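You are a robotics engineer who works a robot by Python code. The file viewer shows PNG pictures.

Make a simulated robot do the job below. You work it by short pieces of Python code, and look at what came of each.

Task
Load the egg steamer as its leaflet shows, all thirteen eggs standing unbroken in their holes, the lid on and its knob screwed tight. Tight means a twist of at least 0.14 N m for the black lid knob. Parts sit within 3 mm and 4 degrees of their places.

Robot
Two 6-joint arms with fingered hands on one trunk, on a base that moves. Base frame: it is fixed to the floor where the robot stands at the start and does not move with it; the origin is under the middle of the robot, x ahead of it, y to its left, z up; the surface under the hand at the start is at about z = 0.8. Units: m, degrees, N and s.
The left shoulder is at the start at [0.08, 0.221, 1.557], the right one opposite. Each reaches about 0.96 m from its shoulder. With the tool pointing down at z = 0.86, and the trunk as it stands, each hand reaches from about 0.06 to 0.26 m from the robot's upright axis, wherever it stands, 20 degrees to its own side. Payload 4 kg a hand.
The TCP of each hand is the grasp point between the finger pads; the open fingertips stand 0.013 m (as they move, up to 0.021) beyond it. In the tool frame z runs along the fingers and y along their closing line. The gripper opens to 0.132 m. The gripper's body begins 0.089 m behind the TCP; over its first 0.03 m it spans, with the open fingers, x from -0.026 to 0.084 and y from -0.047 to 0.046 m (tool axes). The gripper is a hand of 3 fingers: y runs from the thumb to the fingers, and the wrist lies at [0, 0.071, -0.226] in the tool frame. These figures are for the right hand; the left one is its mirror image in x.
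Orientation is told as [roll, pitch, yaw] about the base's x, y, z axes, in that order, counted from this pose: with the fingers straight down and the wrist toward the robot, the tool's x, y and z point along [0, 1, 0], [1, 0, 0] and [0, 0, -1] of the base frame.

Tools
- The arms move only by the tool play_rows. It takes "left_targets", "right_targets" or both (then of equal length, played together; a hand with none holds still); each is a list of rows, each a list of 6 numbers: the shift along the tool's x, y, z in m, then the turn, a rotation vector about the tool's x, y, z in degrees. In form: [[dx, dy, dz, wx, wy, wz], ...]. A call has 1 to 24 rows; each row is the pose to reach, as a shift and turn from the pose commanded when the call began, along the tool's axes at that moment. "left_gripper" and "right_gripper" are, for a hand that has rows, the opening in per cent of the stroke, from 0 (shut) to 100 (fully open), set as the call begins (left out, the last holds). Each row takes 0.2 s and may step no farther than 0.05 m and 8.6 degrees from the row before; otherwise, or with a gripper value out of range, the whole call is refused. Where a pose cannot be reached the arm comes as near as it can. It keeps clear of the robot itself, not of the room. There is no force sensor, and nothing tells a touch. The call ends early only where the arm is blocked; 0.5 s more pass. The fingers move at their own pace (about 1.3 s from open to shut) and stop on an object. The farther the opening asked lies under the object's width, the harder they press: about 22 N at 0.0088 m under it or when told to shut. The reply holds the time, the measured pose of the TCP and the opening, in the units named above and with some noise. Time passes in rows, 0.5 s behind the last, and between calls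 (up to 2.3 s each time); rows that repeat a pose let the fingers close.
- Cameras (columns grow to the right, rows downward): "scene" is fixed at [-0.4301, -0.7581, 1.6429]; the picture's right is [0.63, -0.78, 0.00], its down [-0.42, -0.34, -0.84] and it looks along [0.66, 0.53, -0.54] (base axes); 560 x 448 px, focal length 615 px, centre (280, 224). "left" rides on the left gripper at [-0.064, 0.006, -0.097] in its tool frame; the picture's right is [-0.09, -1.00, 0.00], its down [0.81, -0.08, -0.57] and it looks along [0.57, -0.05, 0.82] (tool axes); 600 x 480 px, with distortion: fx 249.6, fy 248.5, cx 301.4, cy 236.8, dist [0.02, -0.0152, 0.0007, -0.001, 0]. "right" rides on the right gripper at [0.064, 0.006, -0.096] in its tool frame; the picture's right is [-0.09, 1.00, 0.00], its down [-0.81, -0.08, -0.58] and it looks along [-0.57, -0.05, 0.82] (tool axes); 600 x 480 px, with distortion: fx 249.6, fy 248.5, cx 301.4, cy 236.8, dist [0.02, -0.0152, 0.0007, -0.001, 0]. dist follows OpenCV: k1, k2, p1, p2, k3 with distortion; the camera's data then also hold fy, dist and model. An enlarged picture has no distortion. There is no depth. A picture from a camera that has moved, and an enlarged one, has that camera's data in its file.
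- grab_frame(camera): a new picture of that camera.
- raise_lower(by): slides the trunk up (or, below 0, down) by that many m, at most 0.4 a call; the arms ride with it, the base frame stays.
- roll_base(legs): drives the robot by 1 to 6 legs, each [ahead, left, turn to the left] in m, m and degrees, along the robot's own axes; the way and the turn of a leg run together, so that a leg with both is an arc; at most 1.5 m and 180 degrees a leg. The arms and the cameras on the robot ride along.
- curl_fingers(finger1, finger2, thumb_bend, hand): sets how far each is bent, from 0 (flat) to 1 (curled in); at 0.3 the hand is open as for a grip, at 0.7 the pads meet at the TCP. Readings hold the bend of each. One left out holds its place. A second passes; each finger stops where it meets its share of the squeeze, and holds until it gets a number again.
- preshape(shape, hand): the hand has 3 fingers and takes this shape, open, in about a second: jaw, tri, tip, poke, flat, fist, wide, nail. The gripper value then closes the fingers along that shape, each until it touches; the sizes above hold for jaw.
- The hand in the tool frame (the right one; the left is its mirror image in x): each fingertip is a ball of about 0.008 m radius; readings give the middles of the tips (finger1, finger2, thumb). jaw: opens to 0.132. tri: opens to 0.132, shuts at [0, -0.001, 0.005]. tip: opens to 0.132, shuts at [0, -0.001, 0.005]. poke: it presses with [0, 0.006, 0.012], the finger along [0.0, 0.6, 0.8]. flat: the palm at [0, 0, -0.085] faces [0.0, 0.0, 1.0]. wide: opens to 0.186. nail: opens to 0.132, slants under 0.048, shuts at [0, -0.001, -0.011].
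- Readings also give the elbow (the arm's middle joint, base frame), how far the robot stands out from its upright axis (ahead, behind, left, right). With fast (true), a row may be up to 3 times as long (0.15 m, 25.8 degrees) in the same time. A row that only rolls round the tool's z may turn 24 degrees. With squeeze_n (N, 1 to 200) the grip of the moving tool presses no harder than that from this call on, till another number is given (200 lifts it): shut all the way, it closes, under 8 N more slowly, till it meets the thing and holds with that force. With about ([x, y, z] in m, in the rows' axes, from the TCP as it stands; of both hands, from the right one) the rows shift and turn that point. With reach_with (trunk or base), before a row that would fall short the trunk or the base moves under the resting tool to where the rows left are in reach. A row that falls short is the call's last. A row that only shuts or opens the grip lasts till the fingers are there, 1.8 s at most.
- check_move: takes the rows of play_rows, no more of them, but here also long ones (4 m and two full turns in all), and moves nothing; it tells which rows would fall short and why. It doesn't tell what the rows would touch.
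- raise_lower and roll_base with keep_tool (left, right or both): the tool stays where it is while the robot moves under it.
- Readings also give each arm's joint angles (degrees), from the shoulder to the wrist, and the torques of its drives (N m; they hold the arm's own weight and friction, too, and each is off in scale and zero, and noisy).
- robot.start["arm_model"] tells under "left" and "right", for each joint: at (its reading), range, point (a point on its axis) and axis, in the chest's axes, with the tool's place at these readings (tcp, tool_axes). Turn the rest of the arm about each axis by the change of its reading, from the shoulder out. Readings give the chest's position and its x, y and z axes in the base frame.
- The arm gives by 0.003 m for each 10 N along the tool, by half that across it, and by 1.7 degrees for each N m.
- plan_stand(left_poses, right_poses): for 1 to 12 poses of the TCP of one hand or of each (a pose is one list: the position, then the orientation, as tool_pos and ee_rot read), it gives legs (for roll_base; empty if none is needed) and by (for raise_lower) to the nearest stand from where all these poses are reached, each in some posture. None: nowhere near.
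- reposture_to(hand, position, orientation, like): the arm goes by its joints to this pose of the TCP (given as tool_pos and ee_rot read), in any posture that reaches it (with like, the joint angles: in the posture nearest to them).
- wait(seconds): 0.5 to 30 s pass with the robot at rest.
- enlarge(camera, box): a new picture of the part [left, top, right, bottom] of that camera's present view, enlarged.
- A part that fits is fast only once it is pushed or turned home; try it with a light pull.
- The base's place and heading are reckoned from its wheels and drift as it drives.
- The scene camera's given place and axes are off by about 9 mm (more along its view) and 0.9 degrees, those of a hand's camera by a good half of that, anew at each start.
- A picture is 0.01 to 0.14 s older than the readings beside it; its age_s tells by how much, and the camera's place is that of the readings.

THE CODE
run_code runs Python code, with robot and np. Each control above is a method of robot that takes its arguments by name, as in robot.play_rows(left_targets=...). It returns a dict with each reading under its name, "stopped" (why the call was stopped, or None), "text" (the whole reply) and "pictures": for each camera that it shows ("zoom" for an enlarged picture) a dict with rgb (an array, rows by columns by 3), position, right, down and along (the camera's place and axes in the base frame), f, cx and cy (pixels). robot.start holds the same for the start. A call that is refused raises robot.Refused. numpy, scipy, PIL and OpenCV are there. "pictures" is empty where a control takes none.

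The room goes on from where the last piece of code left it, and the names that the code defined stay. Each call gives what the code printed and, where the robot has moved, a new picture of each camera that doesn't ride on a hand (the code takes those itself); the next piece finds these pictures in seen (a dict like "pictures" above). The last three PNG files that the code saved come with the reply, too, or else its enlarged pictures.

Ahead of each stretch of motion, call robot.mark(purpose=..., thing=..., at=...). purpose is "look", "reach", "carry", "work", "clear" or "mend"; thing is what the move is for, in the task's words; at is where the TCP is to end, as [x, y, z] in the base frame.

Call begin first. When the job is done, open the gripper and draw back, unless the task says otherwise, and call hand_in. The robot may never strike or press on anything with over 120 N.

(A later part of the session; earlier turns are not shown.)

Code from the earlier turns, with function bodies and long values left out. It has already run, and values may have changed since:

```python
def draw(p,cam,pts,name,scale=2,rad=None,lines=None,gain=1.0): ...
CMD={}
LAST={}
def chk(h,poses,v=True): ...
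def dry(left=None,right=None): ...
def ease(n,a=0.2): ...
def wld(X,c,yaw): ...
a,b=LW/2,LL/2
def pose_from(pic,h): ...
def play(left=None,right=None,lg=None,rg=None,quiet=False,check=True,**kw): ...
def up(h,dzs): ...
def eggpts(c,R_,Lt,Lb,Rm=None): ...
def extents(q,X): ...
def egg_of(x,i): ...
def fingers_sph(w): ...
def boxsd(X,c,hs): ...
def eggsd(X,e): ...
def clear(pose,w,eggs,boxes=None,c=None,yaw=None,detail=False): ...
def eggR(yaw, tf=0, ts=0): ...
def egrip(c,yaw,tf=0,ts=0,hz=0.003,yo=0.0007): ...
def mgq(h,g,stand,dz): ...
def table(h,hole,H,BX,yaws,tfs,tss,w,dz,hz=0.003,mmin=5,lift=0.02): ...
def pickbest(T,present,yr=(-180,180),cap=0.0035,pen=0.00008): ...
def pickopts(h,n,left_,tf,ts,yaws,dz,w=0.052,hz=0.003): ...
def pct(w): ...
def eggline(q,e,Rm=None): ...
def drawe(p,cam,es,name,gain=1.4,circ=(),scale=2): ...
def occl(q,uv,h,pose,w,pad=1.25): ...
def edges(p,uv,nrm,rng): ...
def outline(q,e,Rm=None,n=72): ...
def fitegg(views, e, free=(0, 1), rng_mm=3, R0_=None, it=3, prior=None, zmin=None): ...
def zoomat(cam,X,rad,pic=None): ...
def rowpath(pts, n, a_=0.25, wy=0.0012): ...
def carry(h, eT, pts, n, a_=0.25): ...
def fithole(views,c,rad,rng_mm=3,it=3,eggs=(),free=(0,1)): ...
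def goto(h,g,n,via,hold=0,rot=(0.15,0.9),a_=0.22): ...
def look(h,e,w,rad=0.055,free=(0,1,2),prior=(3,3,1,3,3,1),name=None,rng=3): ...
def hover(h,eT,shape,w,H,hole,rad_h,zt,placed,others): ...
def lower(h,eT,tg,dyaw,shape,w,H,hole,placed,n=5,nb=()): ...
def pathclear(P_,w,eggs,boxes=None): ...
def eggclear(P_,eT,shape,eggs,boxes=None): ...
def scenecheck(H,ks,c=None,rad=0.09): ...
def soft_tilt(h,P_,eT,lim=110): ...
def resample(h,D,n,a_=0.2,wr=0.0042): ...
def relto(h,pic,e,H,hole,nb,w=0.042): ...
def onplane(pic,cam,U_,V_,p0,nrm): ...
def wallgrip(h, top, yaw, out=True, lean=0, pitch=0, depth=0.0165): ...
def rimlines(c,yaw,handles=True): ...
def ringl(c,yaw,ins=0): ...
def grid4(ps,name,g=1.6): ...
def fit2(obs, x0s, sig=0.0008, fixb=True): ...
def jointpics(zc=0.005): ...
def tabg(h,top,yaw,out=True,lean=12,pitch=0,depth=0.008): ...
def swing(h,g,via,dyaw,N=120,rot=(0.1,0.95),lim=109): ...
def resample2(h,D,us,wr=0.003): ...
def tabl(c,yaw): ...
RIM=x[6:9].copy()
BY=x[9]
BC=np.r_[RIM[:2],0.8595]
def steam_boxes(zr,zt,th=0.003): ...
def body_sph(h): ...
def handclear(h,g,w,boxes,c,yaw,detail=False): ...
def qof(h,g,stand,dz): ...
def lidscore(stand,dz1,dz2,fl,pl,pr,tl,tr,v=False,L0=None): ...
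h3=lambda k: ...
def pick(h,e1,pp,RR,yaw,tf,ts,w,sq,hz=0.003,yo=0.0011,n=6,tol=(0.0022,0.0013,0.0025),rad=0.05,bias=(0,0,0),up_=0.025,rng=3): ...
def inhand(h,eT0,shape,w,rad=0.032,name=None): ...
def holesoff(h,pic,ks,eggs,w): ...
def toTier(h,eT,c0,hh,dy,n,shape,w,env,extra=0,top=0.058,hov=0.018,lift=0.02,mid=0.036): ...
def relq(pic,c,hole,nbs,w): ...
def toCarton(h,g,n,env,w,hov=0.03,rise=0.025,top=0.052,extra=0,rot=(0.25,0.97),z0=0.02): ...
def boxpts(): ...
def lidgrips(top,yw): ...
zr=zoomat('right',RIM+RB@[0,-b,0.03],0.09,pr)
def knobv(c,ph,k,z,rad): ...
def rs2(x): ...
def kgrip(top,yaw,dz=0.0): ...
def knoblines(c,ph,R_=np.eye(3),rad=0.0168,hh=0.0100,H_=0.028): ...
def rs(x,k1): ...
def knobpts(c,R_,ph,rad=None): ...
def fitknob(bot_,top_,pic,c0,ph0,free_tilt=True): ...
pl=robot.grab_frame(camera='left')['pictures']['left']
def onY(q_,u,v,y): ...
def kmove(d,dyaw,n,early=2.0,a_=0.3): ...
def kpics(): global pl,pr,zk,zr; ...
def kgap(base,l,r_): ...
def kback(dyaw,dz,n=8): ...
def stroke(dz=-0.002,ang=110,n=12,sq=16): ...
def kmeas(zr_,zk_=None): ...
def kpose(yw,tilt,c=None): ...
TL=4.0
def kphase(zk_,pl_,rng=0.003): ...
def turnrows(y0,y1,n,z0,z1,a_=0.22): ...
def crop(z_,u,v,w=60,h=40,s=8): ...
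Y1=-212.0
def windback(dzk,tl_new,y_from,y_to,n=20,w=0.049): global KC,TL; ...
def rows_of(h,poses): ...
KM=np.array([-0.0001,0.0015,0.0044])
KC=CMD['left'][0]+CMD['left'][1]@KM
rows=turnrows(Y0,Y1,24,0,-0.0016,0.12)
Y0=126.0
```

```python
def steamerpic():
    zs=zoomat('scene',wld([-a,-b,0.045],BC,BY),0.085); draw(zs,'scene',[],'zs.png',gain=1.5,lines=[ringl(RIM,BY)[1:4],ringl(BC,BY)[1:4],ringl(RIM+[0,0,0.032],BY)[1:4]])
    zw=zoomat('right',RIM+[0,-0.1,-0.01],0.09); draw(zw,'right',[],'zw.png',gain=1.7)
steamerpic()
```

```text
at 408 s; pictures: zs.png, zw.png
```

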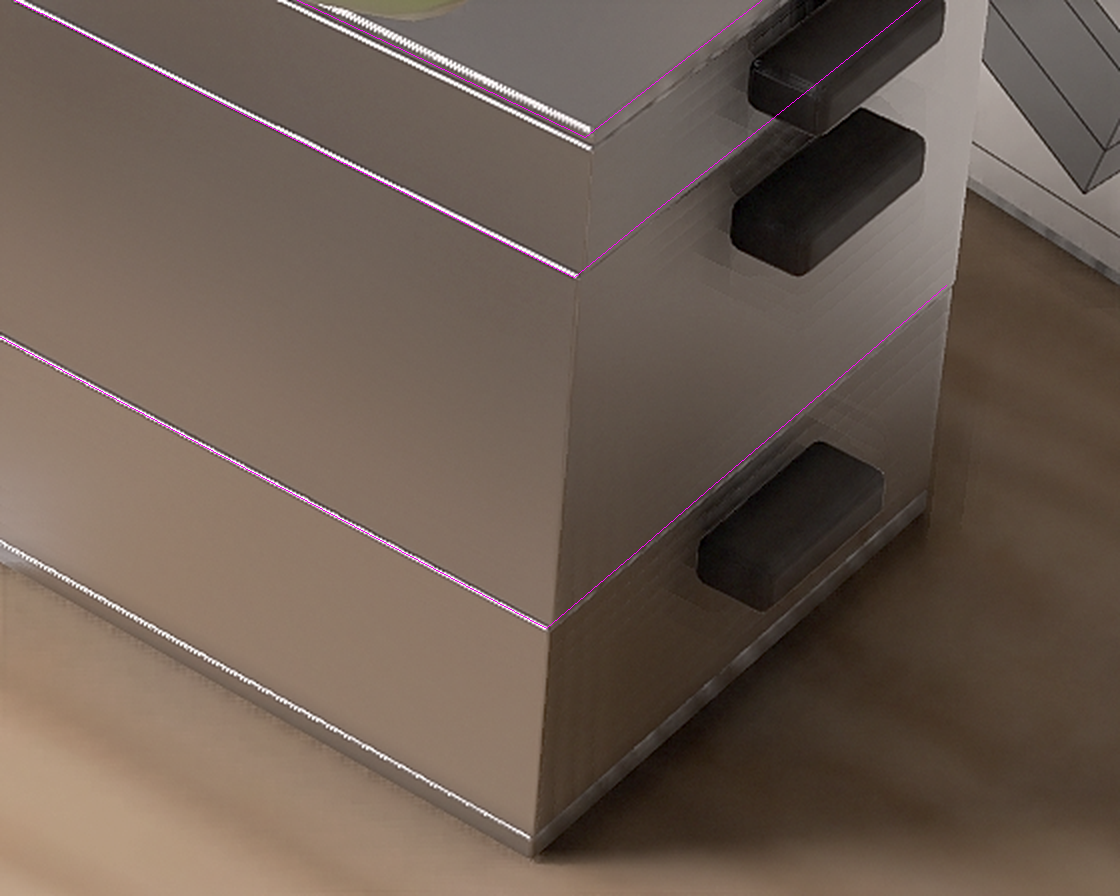

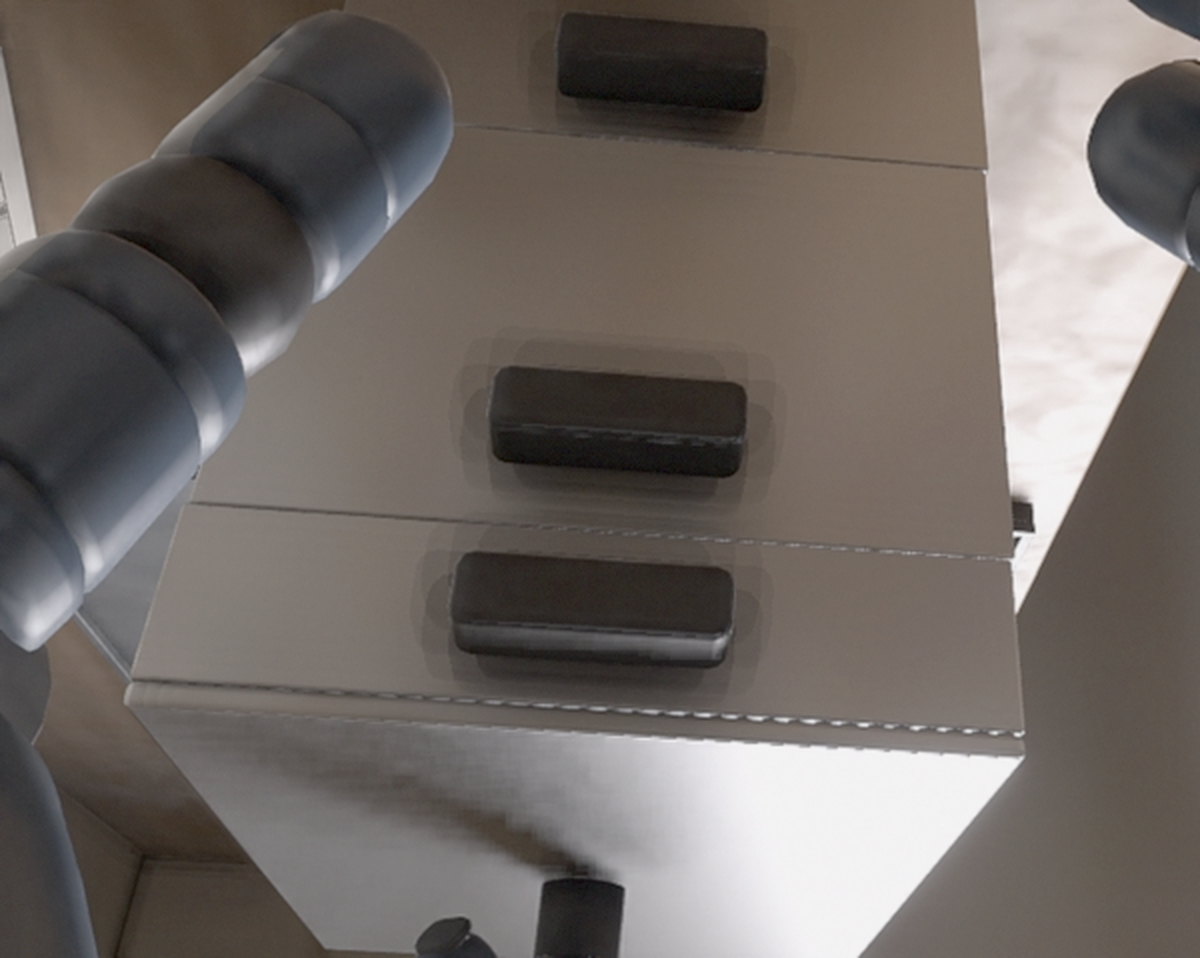

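```python
r=play(left=[CMD['left']],lg=0,squeeze_n=16,quiet=True)
KC=KC+[0.0001,-0.0004,0]
rows=turnrows(Y0,Y1,24,0,-0.0016,0.12); chk('left',rows); dry(rows)
r=play(left=rows,fast=True,check=False)
kpics(); ph_,off_=kphase(zk,pl)
```

```text
left n 24 step [ 0.001 16.004] margins [10, 20, 36, 43, 35, 28, 20, 14, 9, 6, 5, 5, 5, 7, 10, 15, 21, 28, 36, 43, 35, 19, 9, 5]
every row is in reach
left fingertips at the last pose, as now bent (base frame): [[0.428, -0.187, 1.003], [0.414, -0.207, 1.003], [0.456, -0.219, 1.002]]
left [ 0.4379 -0.2076  1.0078] [-0.3, -4.5, 148.2] w 0.0256 err mm [ 1.9 -1.2  2. ] deg [-0.  -0.6  0.2] q [-24.9, 24.3, 0.0, 69.0, -8.0, -58.6, -166.6]
t 415.3 chest [-0.1404, -0.0007, 1.584]
[[-0.0121, 0.0196, 0.0053], [0.0127, 0.0189, 0.0054], [-0.0003, -0.021, 0.0028]] [0.62, 17.75, 0.65, 8.87, -0.08, 1.25, -0.22]
phase world 14.8  in hand 16.7  offset mm world [ 0.  -0.2  0.3] tool [ 0.2 -0.1 -0.3] score 3.87
at 415 s; pictures: scene, zr.png, zk.png
```

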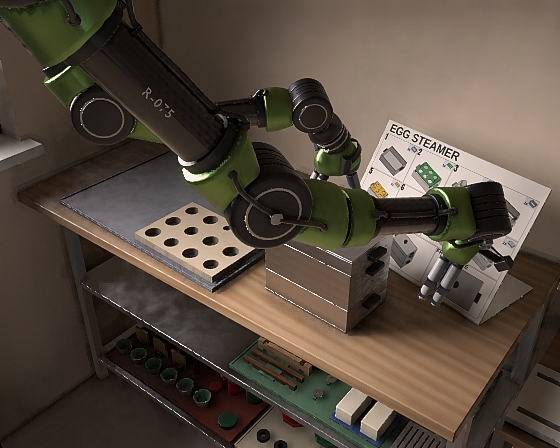

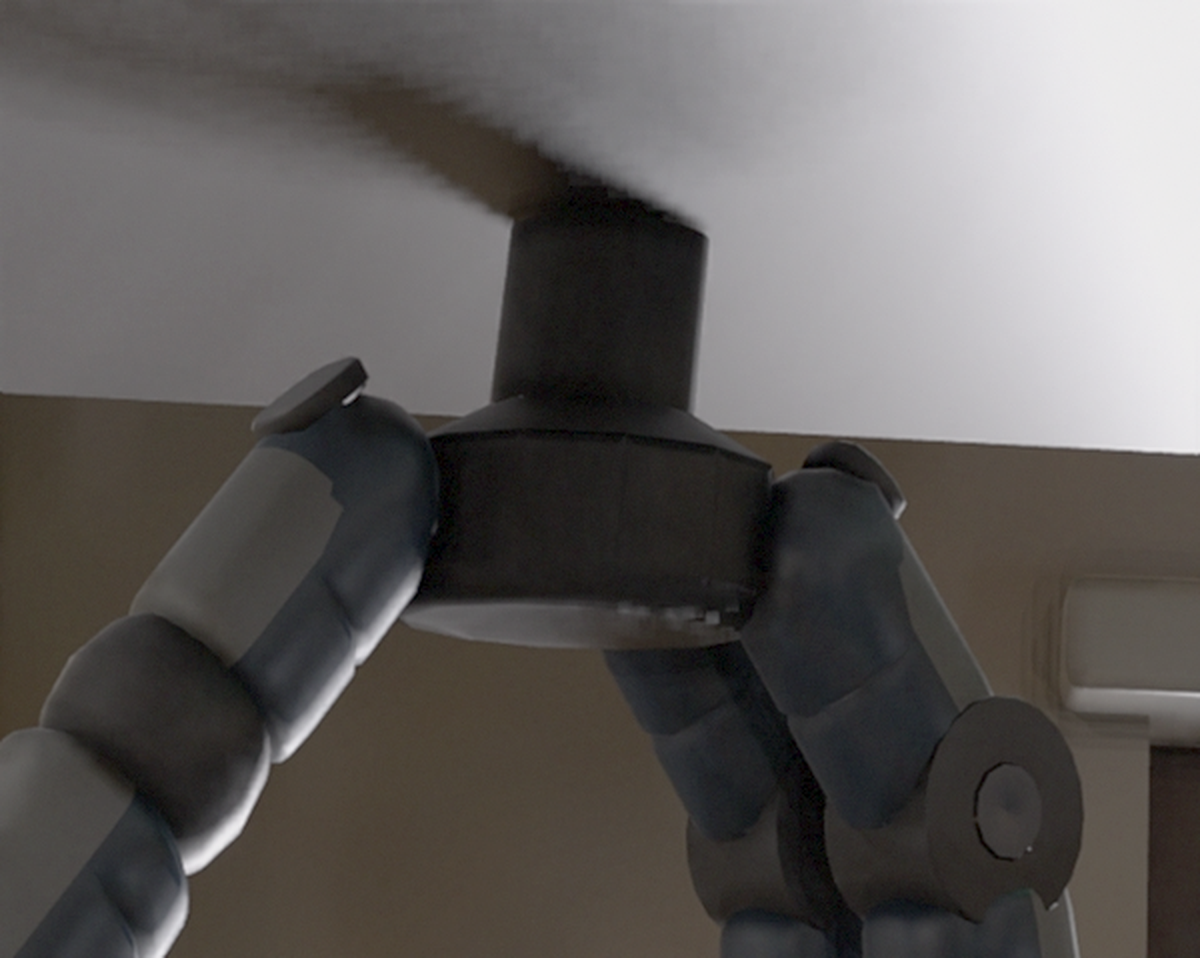

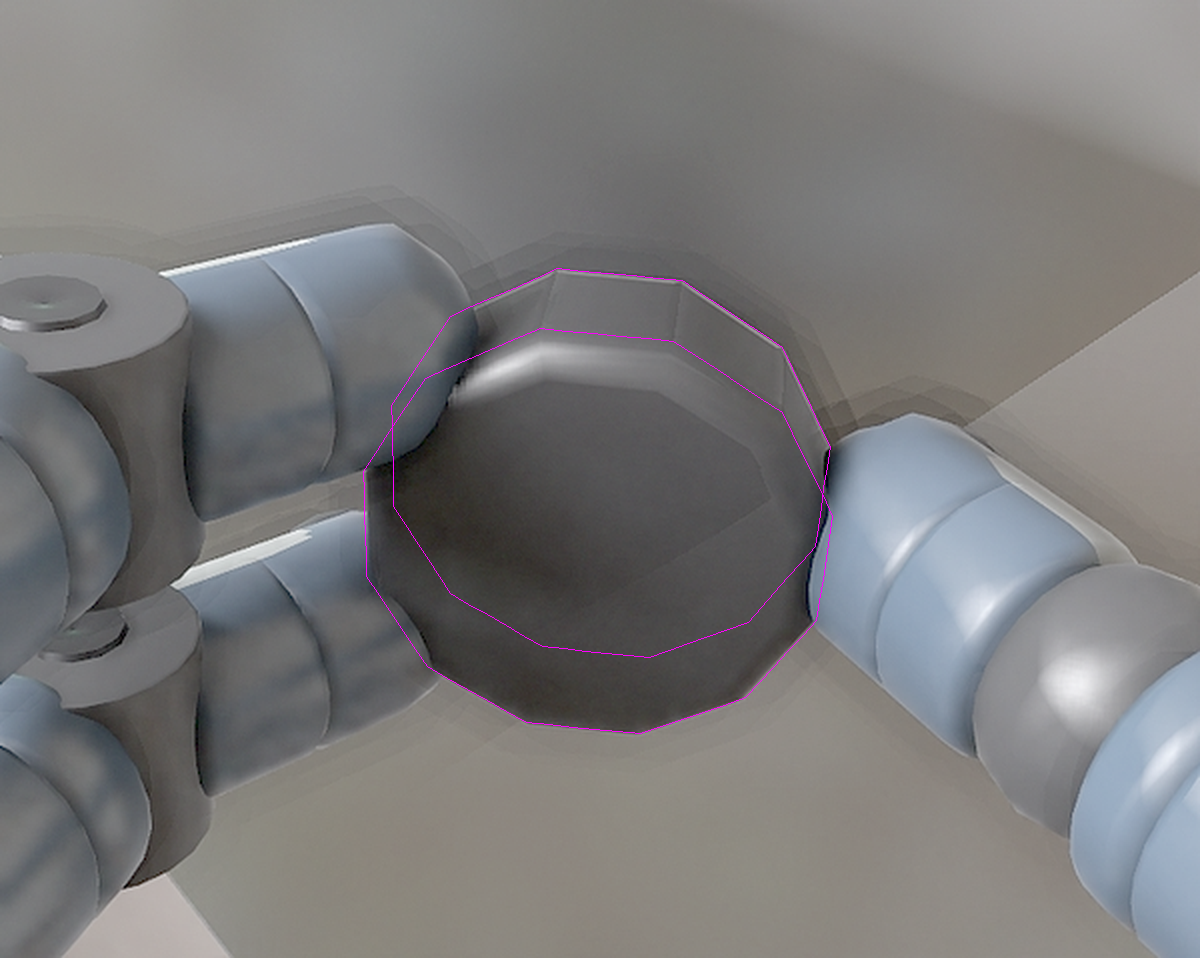

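```python
Y0=119.8
r=windback(-0.0008,5.0,Y1,Y0)
kpics(); ph_,off_=kphase(zk,pl); zr_b=zr
```

```text
left n 21 step [ 0.001 20.232] margins [5, 9, 19, 35, 42, 32, 23, 15, 9, 6, 5, 5, 7, 12, 19, 29, 38, 43, 28, 18, 14]
left [ 0.4379 -0.208   1.008 ] [-0.1, -4.8, 119.9] w 0.0467 err mm [ 2.6 -1.   1.4] deg [-0.1 -0.2  0.1] q [-22.3, 24.6, 0.0, 68.7, 12.7, -60.0, 157.4]
t 420.8 chest [-0.1383, -0.0014, 1.5833]
[[-0.0111, 0.0319, 0.005], [0.012, 0.0318, 0.0053], [-0.0005, -0.0323, 0.0036]] [-1.05, 17.35, 0.78, 9.13, 0.38, 0.6, -0.07]
phase world 14.7  in hand 14.7  offset mm world [-0.4 -0.7  0.2] tool [ 0.7 -0.4 -0.2] score 3.88
at 421 s; pictures: scene, zr.png, zk.png
```

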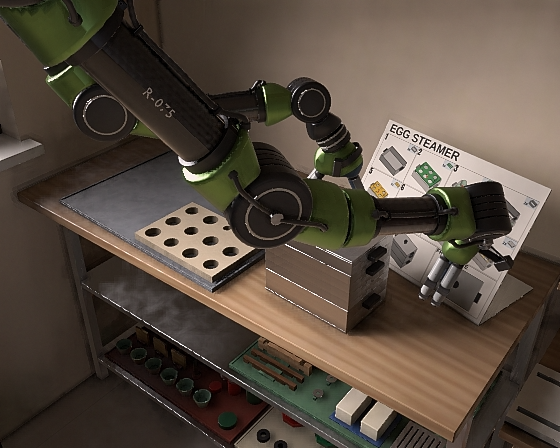

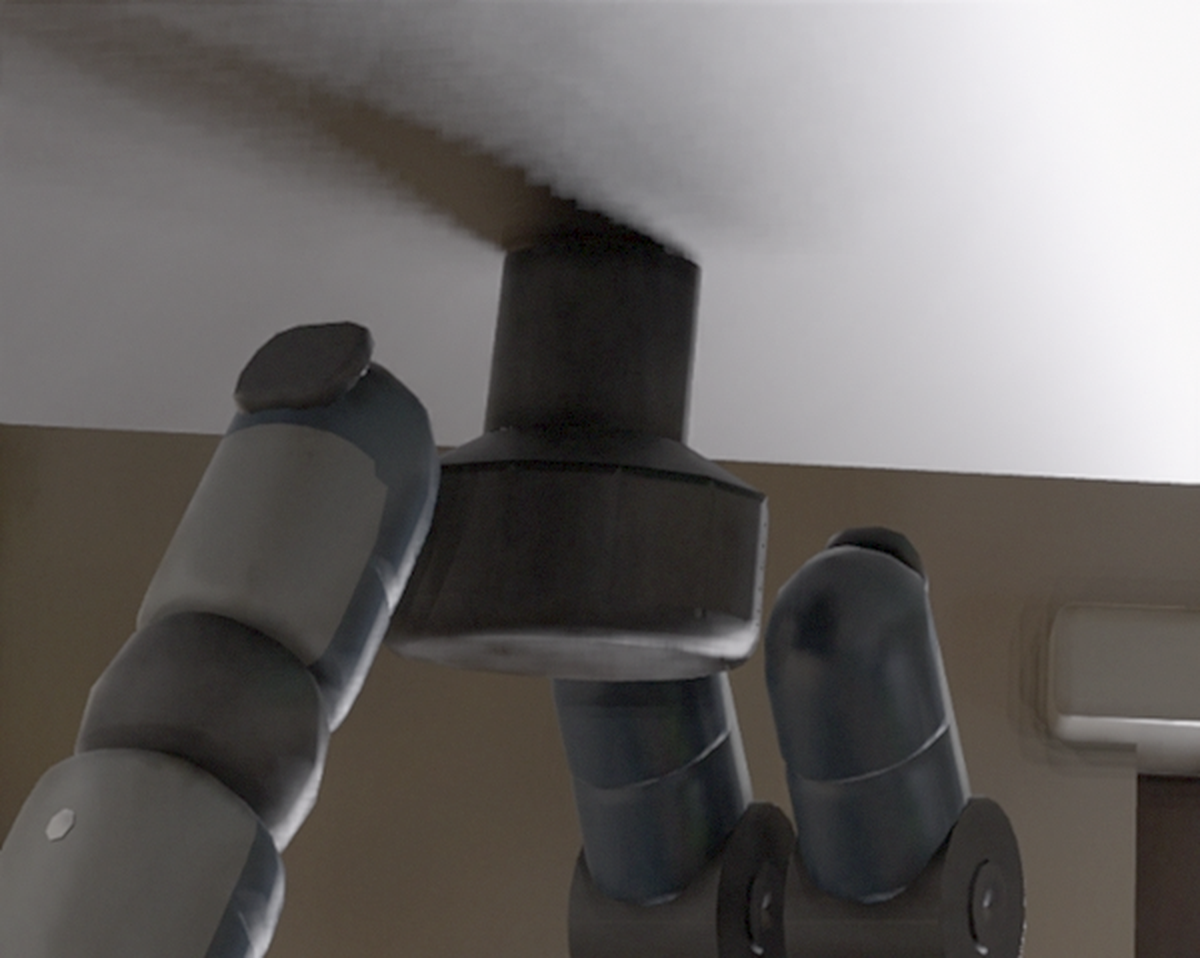

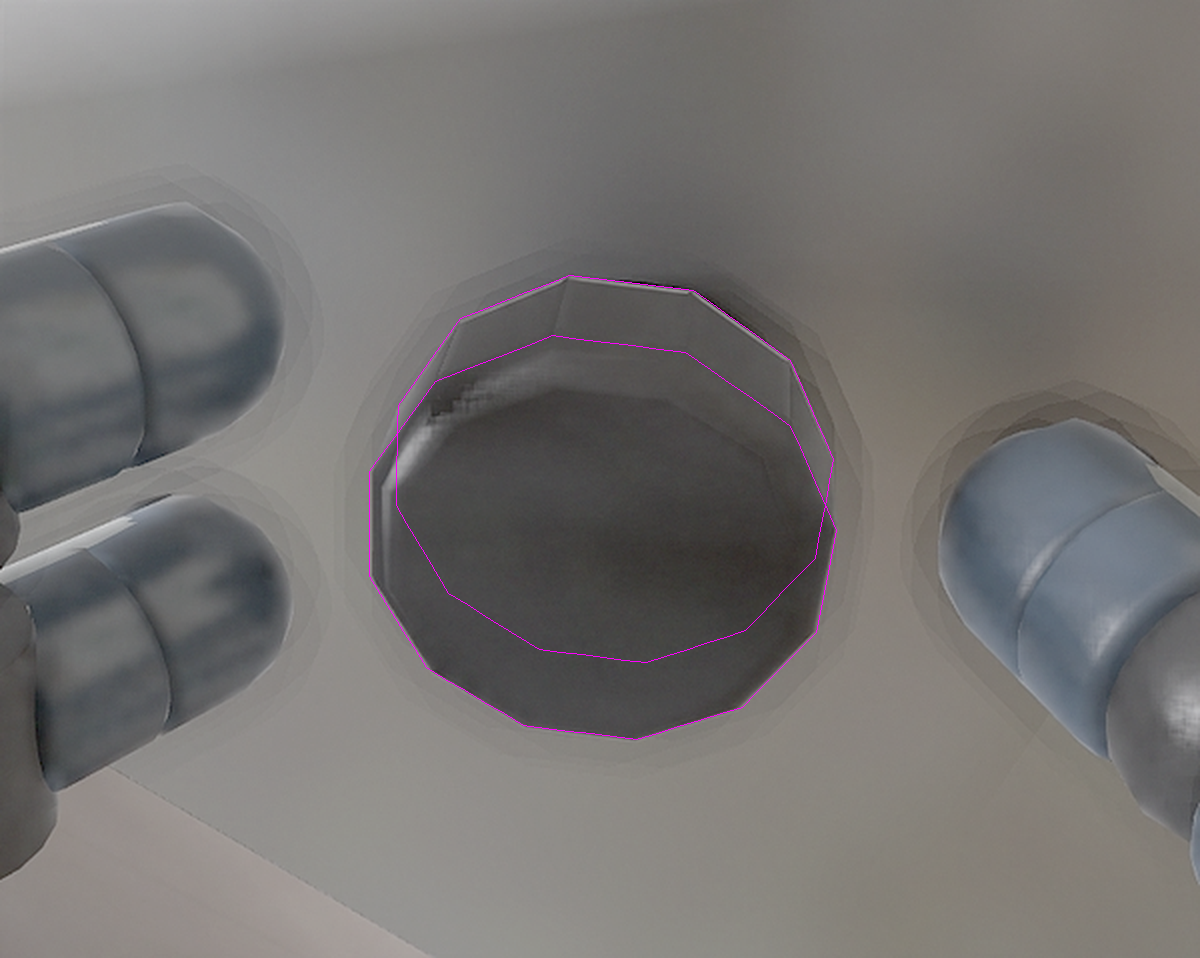

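```python
r=play(left=[CMD['left']],lg=0,squeeze_n=20,quiet=True)
YA=Y0-215
rows=turnrows(Y0,YA,20,0,-0.0008,0.2); chk('left',rows); dry(rows)
r=play(left=rows,fast=True,check=False)
kpics(); ph_,off_=kphase(zk,pl)
```

```text
left n 20 step [ 0.    13.438] margins [16, 22, 32, 45, 40, 34, 27, 21, 16, 11, 8, 6, 5, 5, 5, 6, 7, 9, 11, 11]
every row is in reach
left fingertips at the last pose, as now bent (base frame): [[0.423, -0.224, 1.003], [0.446, -0.228, 1.004], [0.438, -0.185, 1.001]]
left [ 0.434  -0.2041  1.0061] [-0.3, -4.5, -95.0] w 0.0249 err mm [-0.8 -0.6  0.3] deg [0.5 0.3 0.2] q [-27.6, 42.8, 0.0, 37.5, -26.6, -103.8, -50.1]
t 427.3 chest [-0.1402, -0.0012, 1.5849]
[[-0.0121, 0.0185, 0.0037], [0.012, 0.0201, 0.0059], [0.0, -0.0204, 0.0039]] [-0.2, 24.66, 0.75, 8.99, -0.55, 1.25, 0.24]
phase world 12.3  in hand 17.2  offset mm world [ 1.5 -0.5 -0.5] tool [1.5 0.3 0.6] score 3.41
at 427 s; pictures: scene, zr.png, zk.png
```

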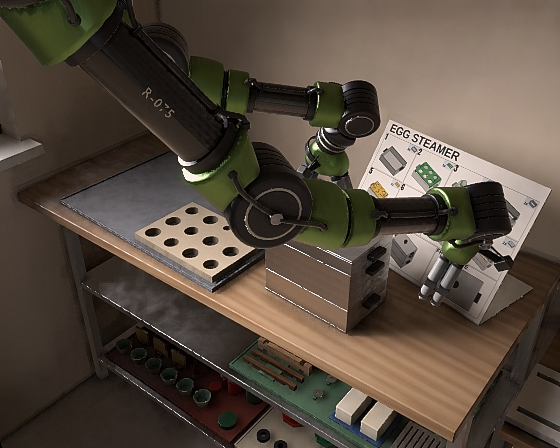

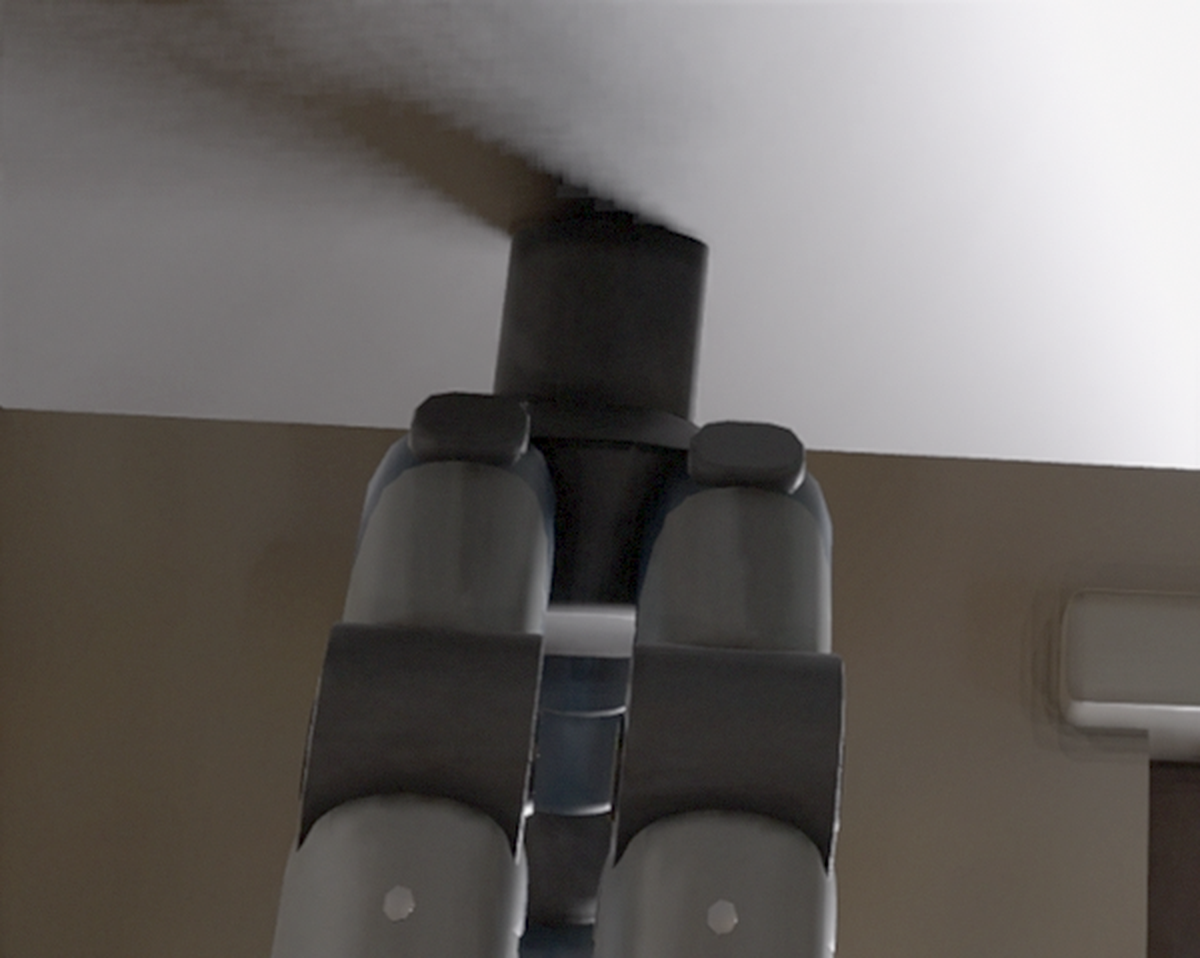

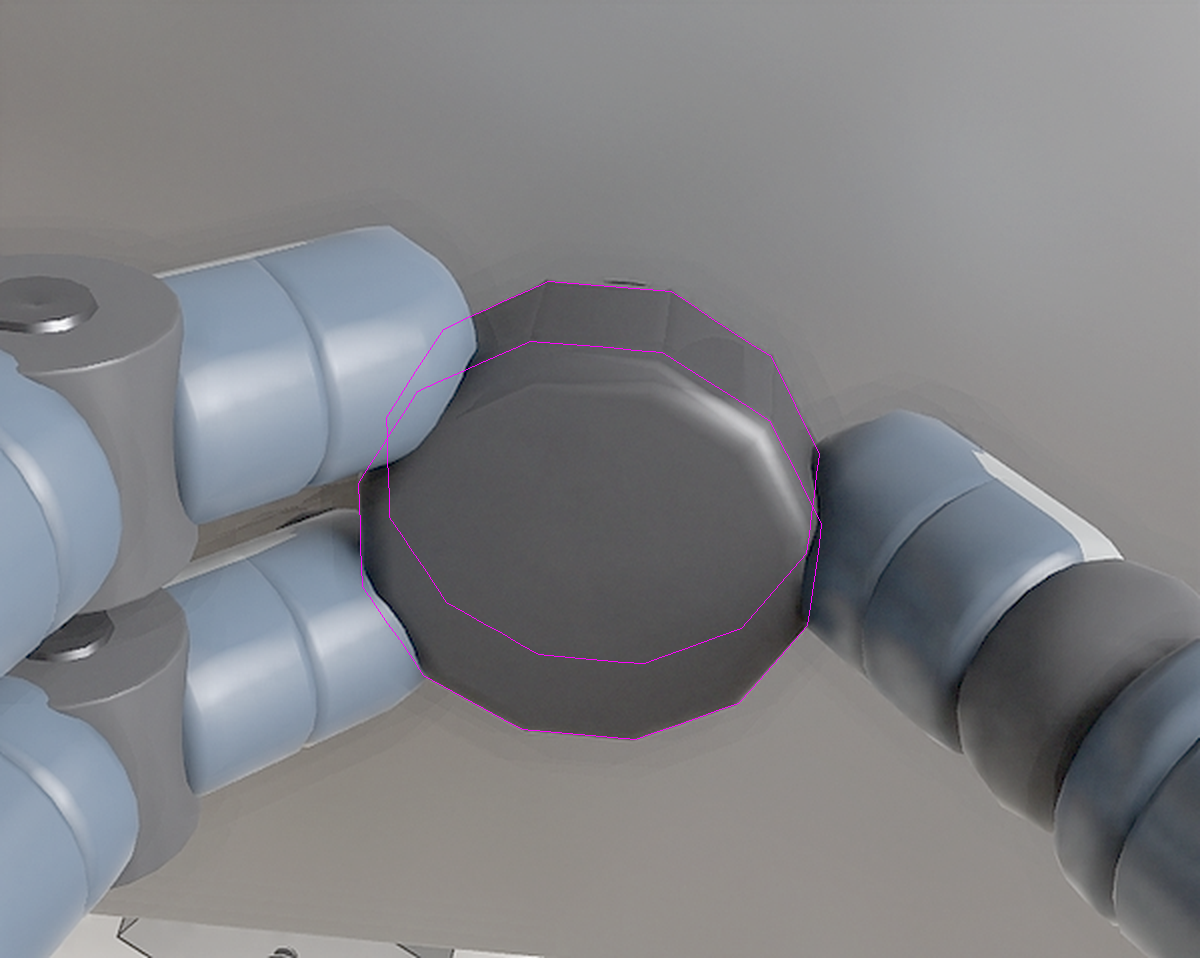

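```python
def turnon(dy,n,d=(0,0,0)):
    global YA
    c0=CMD['left'][0]+CMD['left'][1]@KM
    rows=[kpose(YA+dy*u,TL,c0+np.array(d)*min(1,2*u)) for u in ease(n,0.2)]; chk('left',rows); YA+=dy
    return play(left=rows)
r=turnon(-50,9,(-0.0002,0.0006,-0.0005))
kpics(); ph_,off_=kphase(zk,pl)
zs=zoomat('scene',wld([-a,-b,0.045],BC,BY),0.085); draw(zs,'scene',[],'zs.png',gain=1.5,lines=[ringl(RIM,BY)[1:4],ringl(BC,BY)[1:4],ringl(RIM+[0,0,0.032],BY)[1:4]])
```

```text
left n 9 step [0.    6.944] margins [12, 14, 16, 19, 22, 25, 28, 30, 31]
left [ 0.439  -0.2075  1.0076] [0.1, -4.5, -144.2] w 0.0252 err mm [ 3.1 -3.7  2.3] deg [ 0.2 -0.5  1. ] q [-28.8, 32.4, 0.0, 56.2, -35.3, -84.4, -94.8]
t 429.5 chest [-0.1377, -0.0023, 1.5845]
[[-0.0119, 0.0228, 0.0055], [0.0118, 0.0148, 0.0039], [0.0004, -0.0185, 0.0036]] [0.79, 14.62, 0.61, 6.63, -0.56, -1.12, -1.12]
phase world 28.6  in hand 22.9  offset mm world [  0.9  -5.3 -15. ] tool [ 4.9  1.1 15.2] score 3.14
at 430 s; pictures: scene, zr.png, zk.png, zs.png
```

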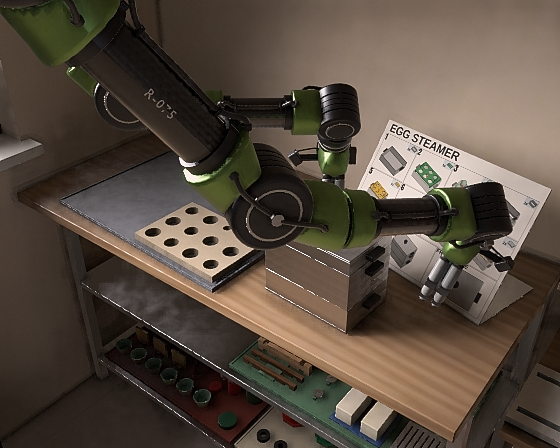

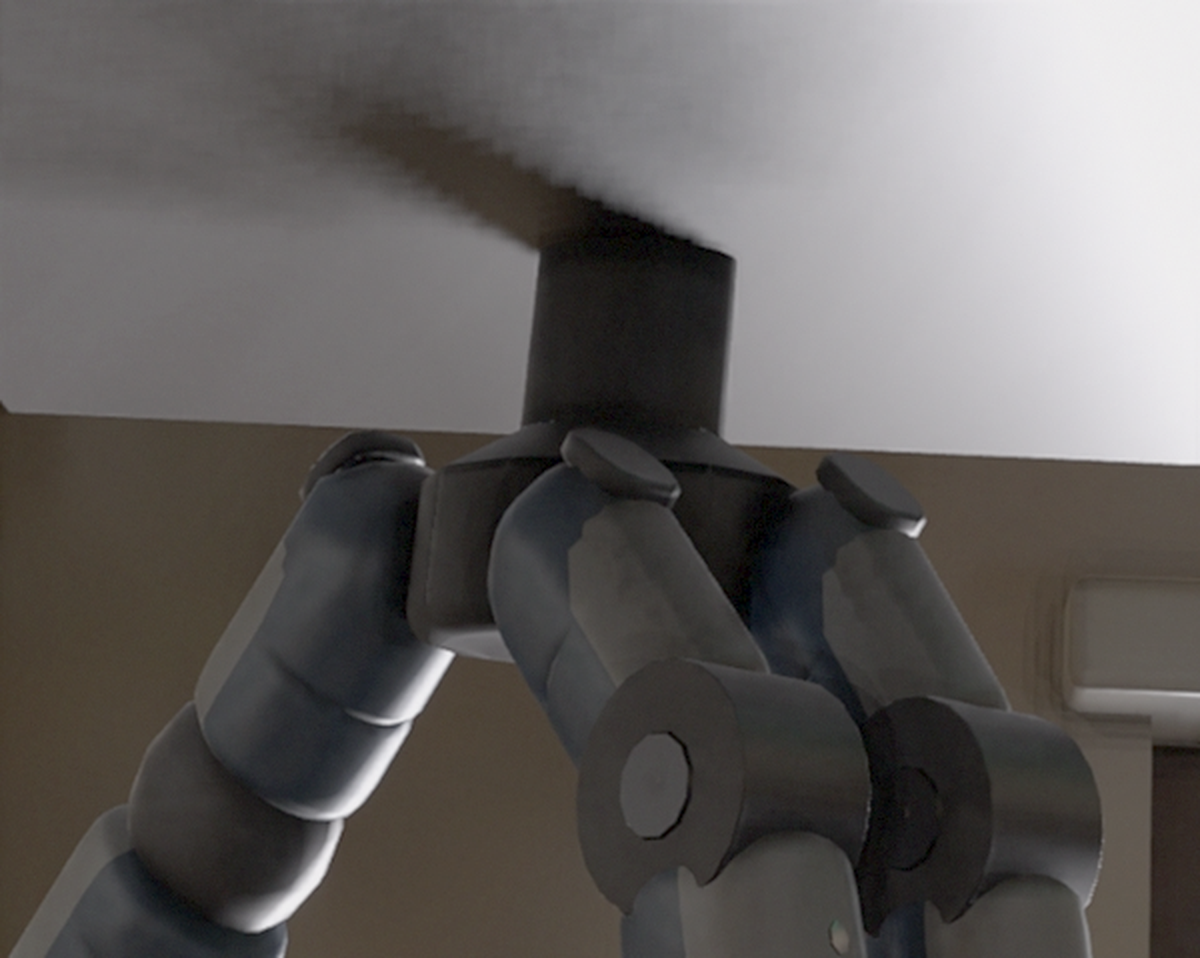

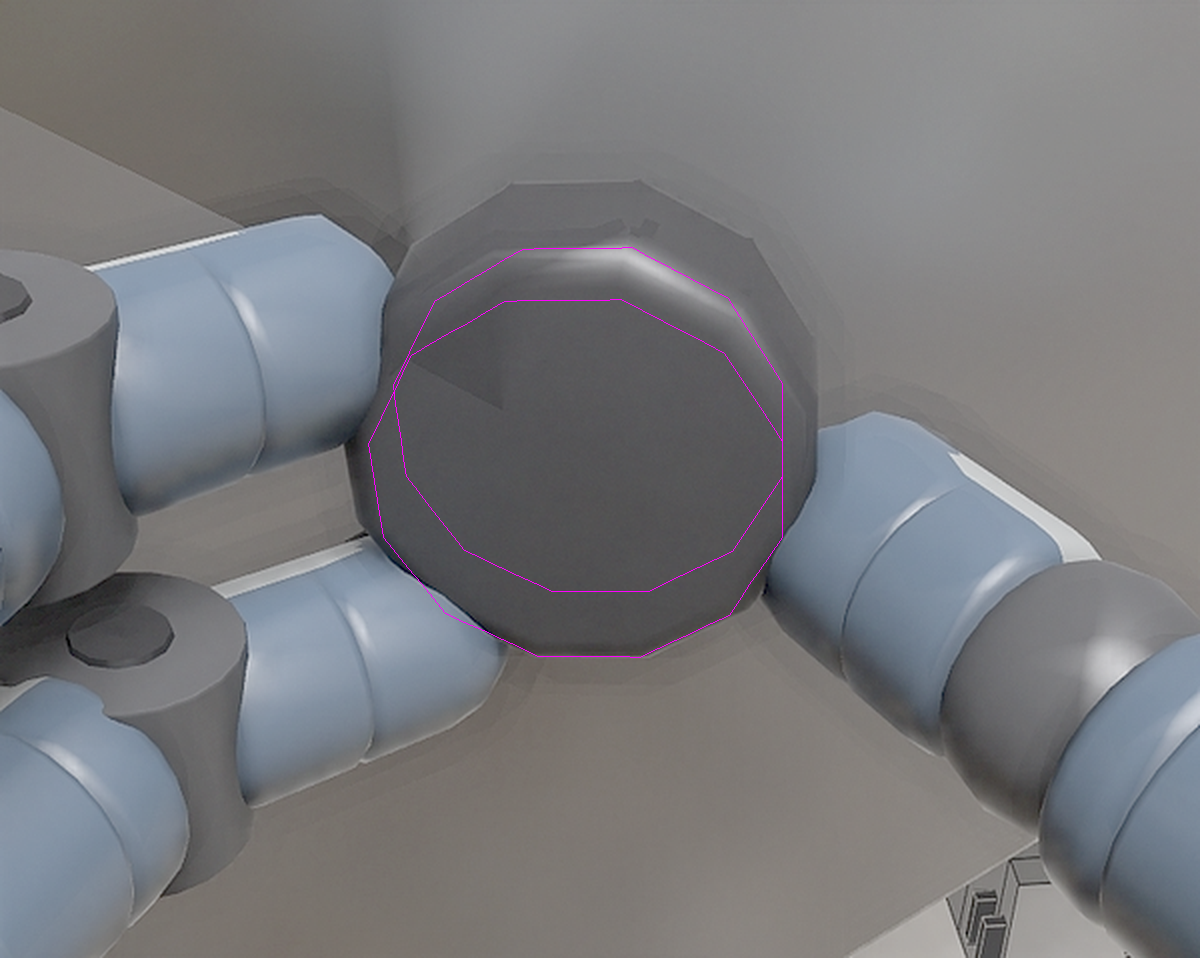

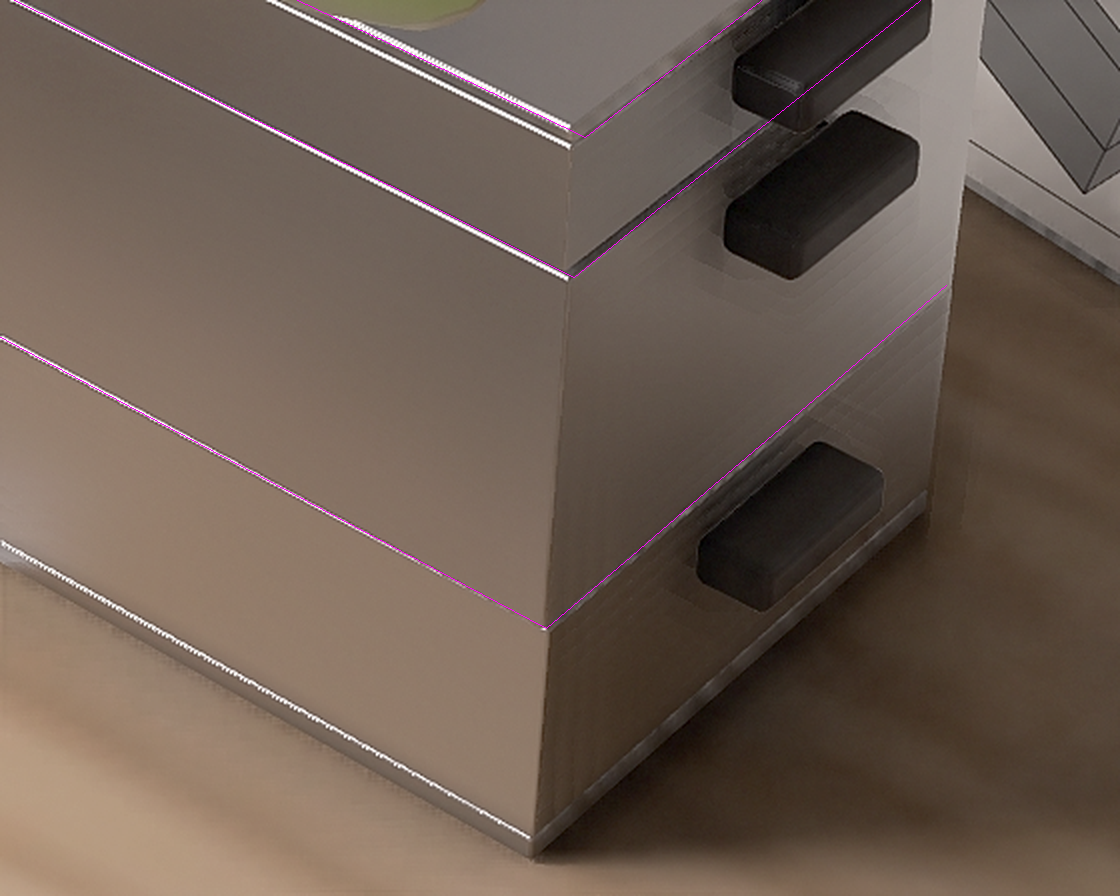

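```python
Tq=[np.array(LAST['left_joint torques'])]; Yw=[LAST['left_ee_rot']]; qa=np.array(LAST['left_joint angles'])
x6=fitknob({0:(414,245),-1:(512,183),-2:(640,180),-3:(753,239)},{-5:(762,603),-6:(648,657),-7:(530,657),-10:(345,425)},zk,pose_from(pl,'left')[0],28,False); print('phase',x6[5]%30)
r=robot.wait(seconds=0.5); Tq.append(np.array(r['left_joint torques'])); Yw.append(r['left_ee_rot']); print(r['left_tool_pos'],r['left_ee_rot'],r['left_joint torques'])
robot.mark(purpose='clear',thing='black lid knob',at=list(map(float,CMD['left'][0])))
r=play(left=[CMD['left']],lg=pct(0.056))
T0=np.array(LAST['left_joint torques']); print(Tq,T0)
kpics(); ph_,off_=kphase(zk,pl)
zs=zoomat('scene',wld([-a,-b,0.045],BC,BY),0.085); draw(zs,'scene',[],'zs.png',gain=1.5,lines=[ringl(RIM,BY)[1:4],ringl(BC,BY)[1:4],ringl(RIM+[0,0,0.032],BY)[1:4]])
```

```text
knob [  0.4316  -0.2066   1.0064   0.0166  -0.083  -15.7608] rms px 25.6
phase 14.239237697189191
[0.439, -0.2074, 1.0077] [0.2, -4.6, -144.2] [0.61, 14.25, 0.66, 6.33, -0.6, -1.31, -1.17]
left [ 0.4378 -0.2058  1.0074] [0.0, -4.6, -144.8] w 0.0546 err mm [ 1.9 -2.   2.1] deg [ 0.2 -0.3  0.4] q [-28.7, 32.1, 0.0, 56.5, -35.2, -84.2, -95.4]
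t 431.4 chest [-0.1384, -0.0, 1.5841]
[array([ 0.79, 14.62,  0.61,  6.63, -0.56, -1.12, -1.12]), array([ 0.61, 14.25,  0.66,  6.33, -0.6 , -1.31, -1.17])] [-0.77 19.42  0.5   8.88 -0.12  0.03 -0.09]
[[-0.0116, 0.0361, 0.0059], [0.0124, 0.0357, 0.0051], [0.0001, -0.0365, 0.0046]] [-0.77, 19.42, 0.5, 8.88, -0.12, 0.03, -0.09]
phase world 29.3  in hand 24.3  offset mm world [-3.4  0.8 -0.9] tool [-2.6  2.2  1.1] score 3.24
at 431 s; pictures: scene, zr.png, zk.png, zs.png
```

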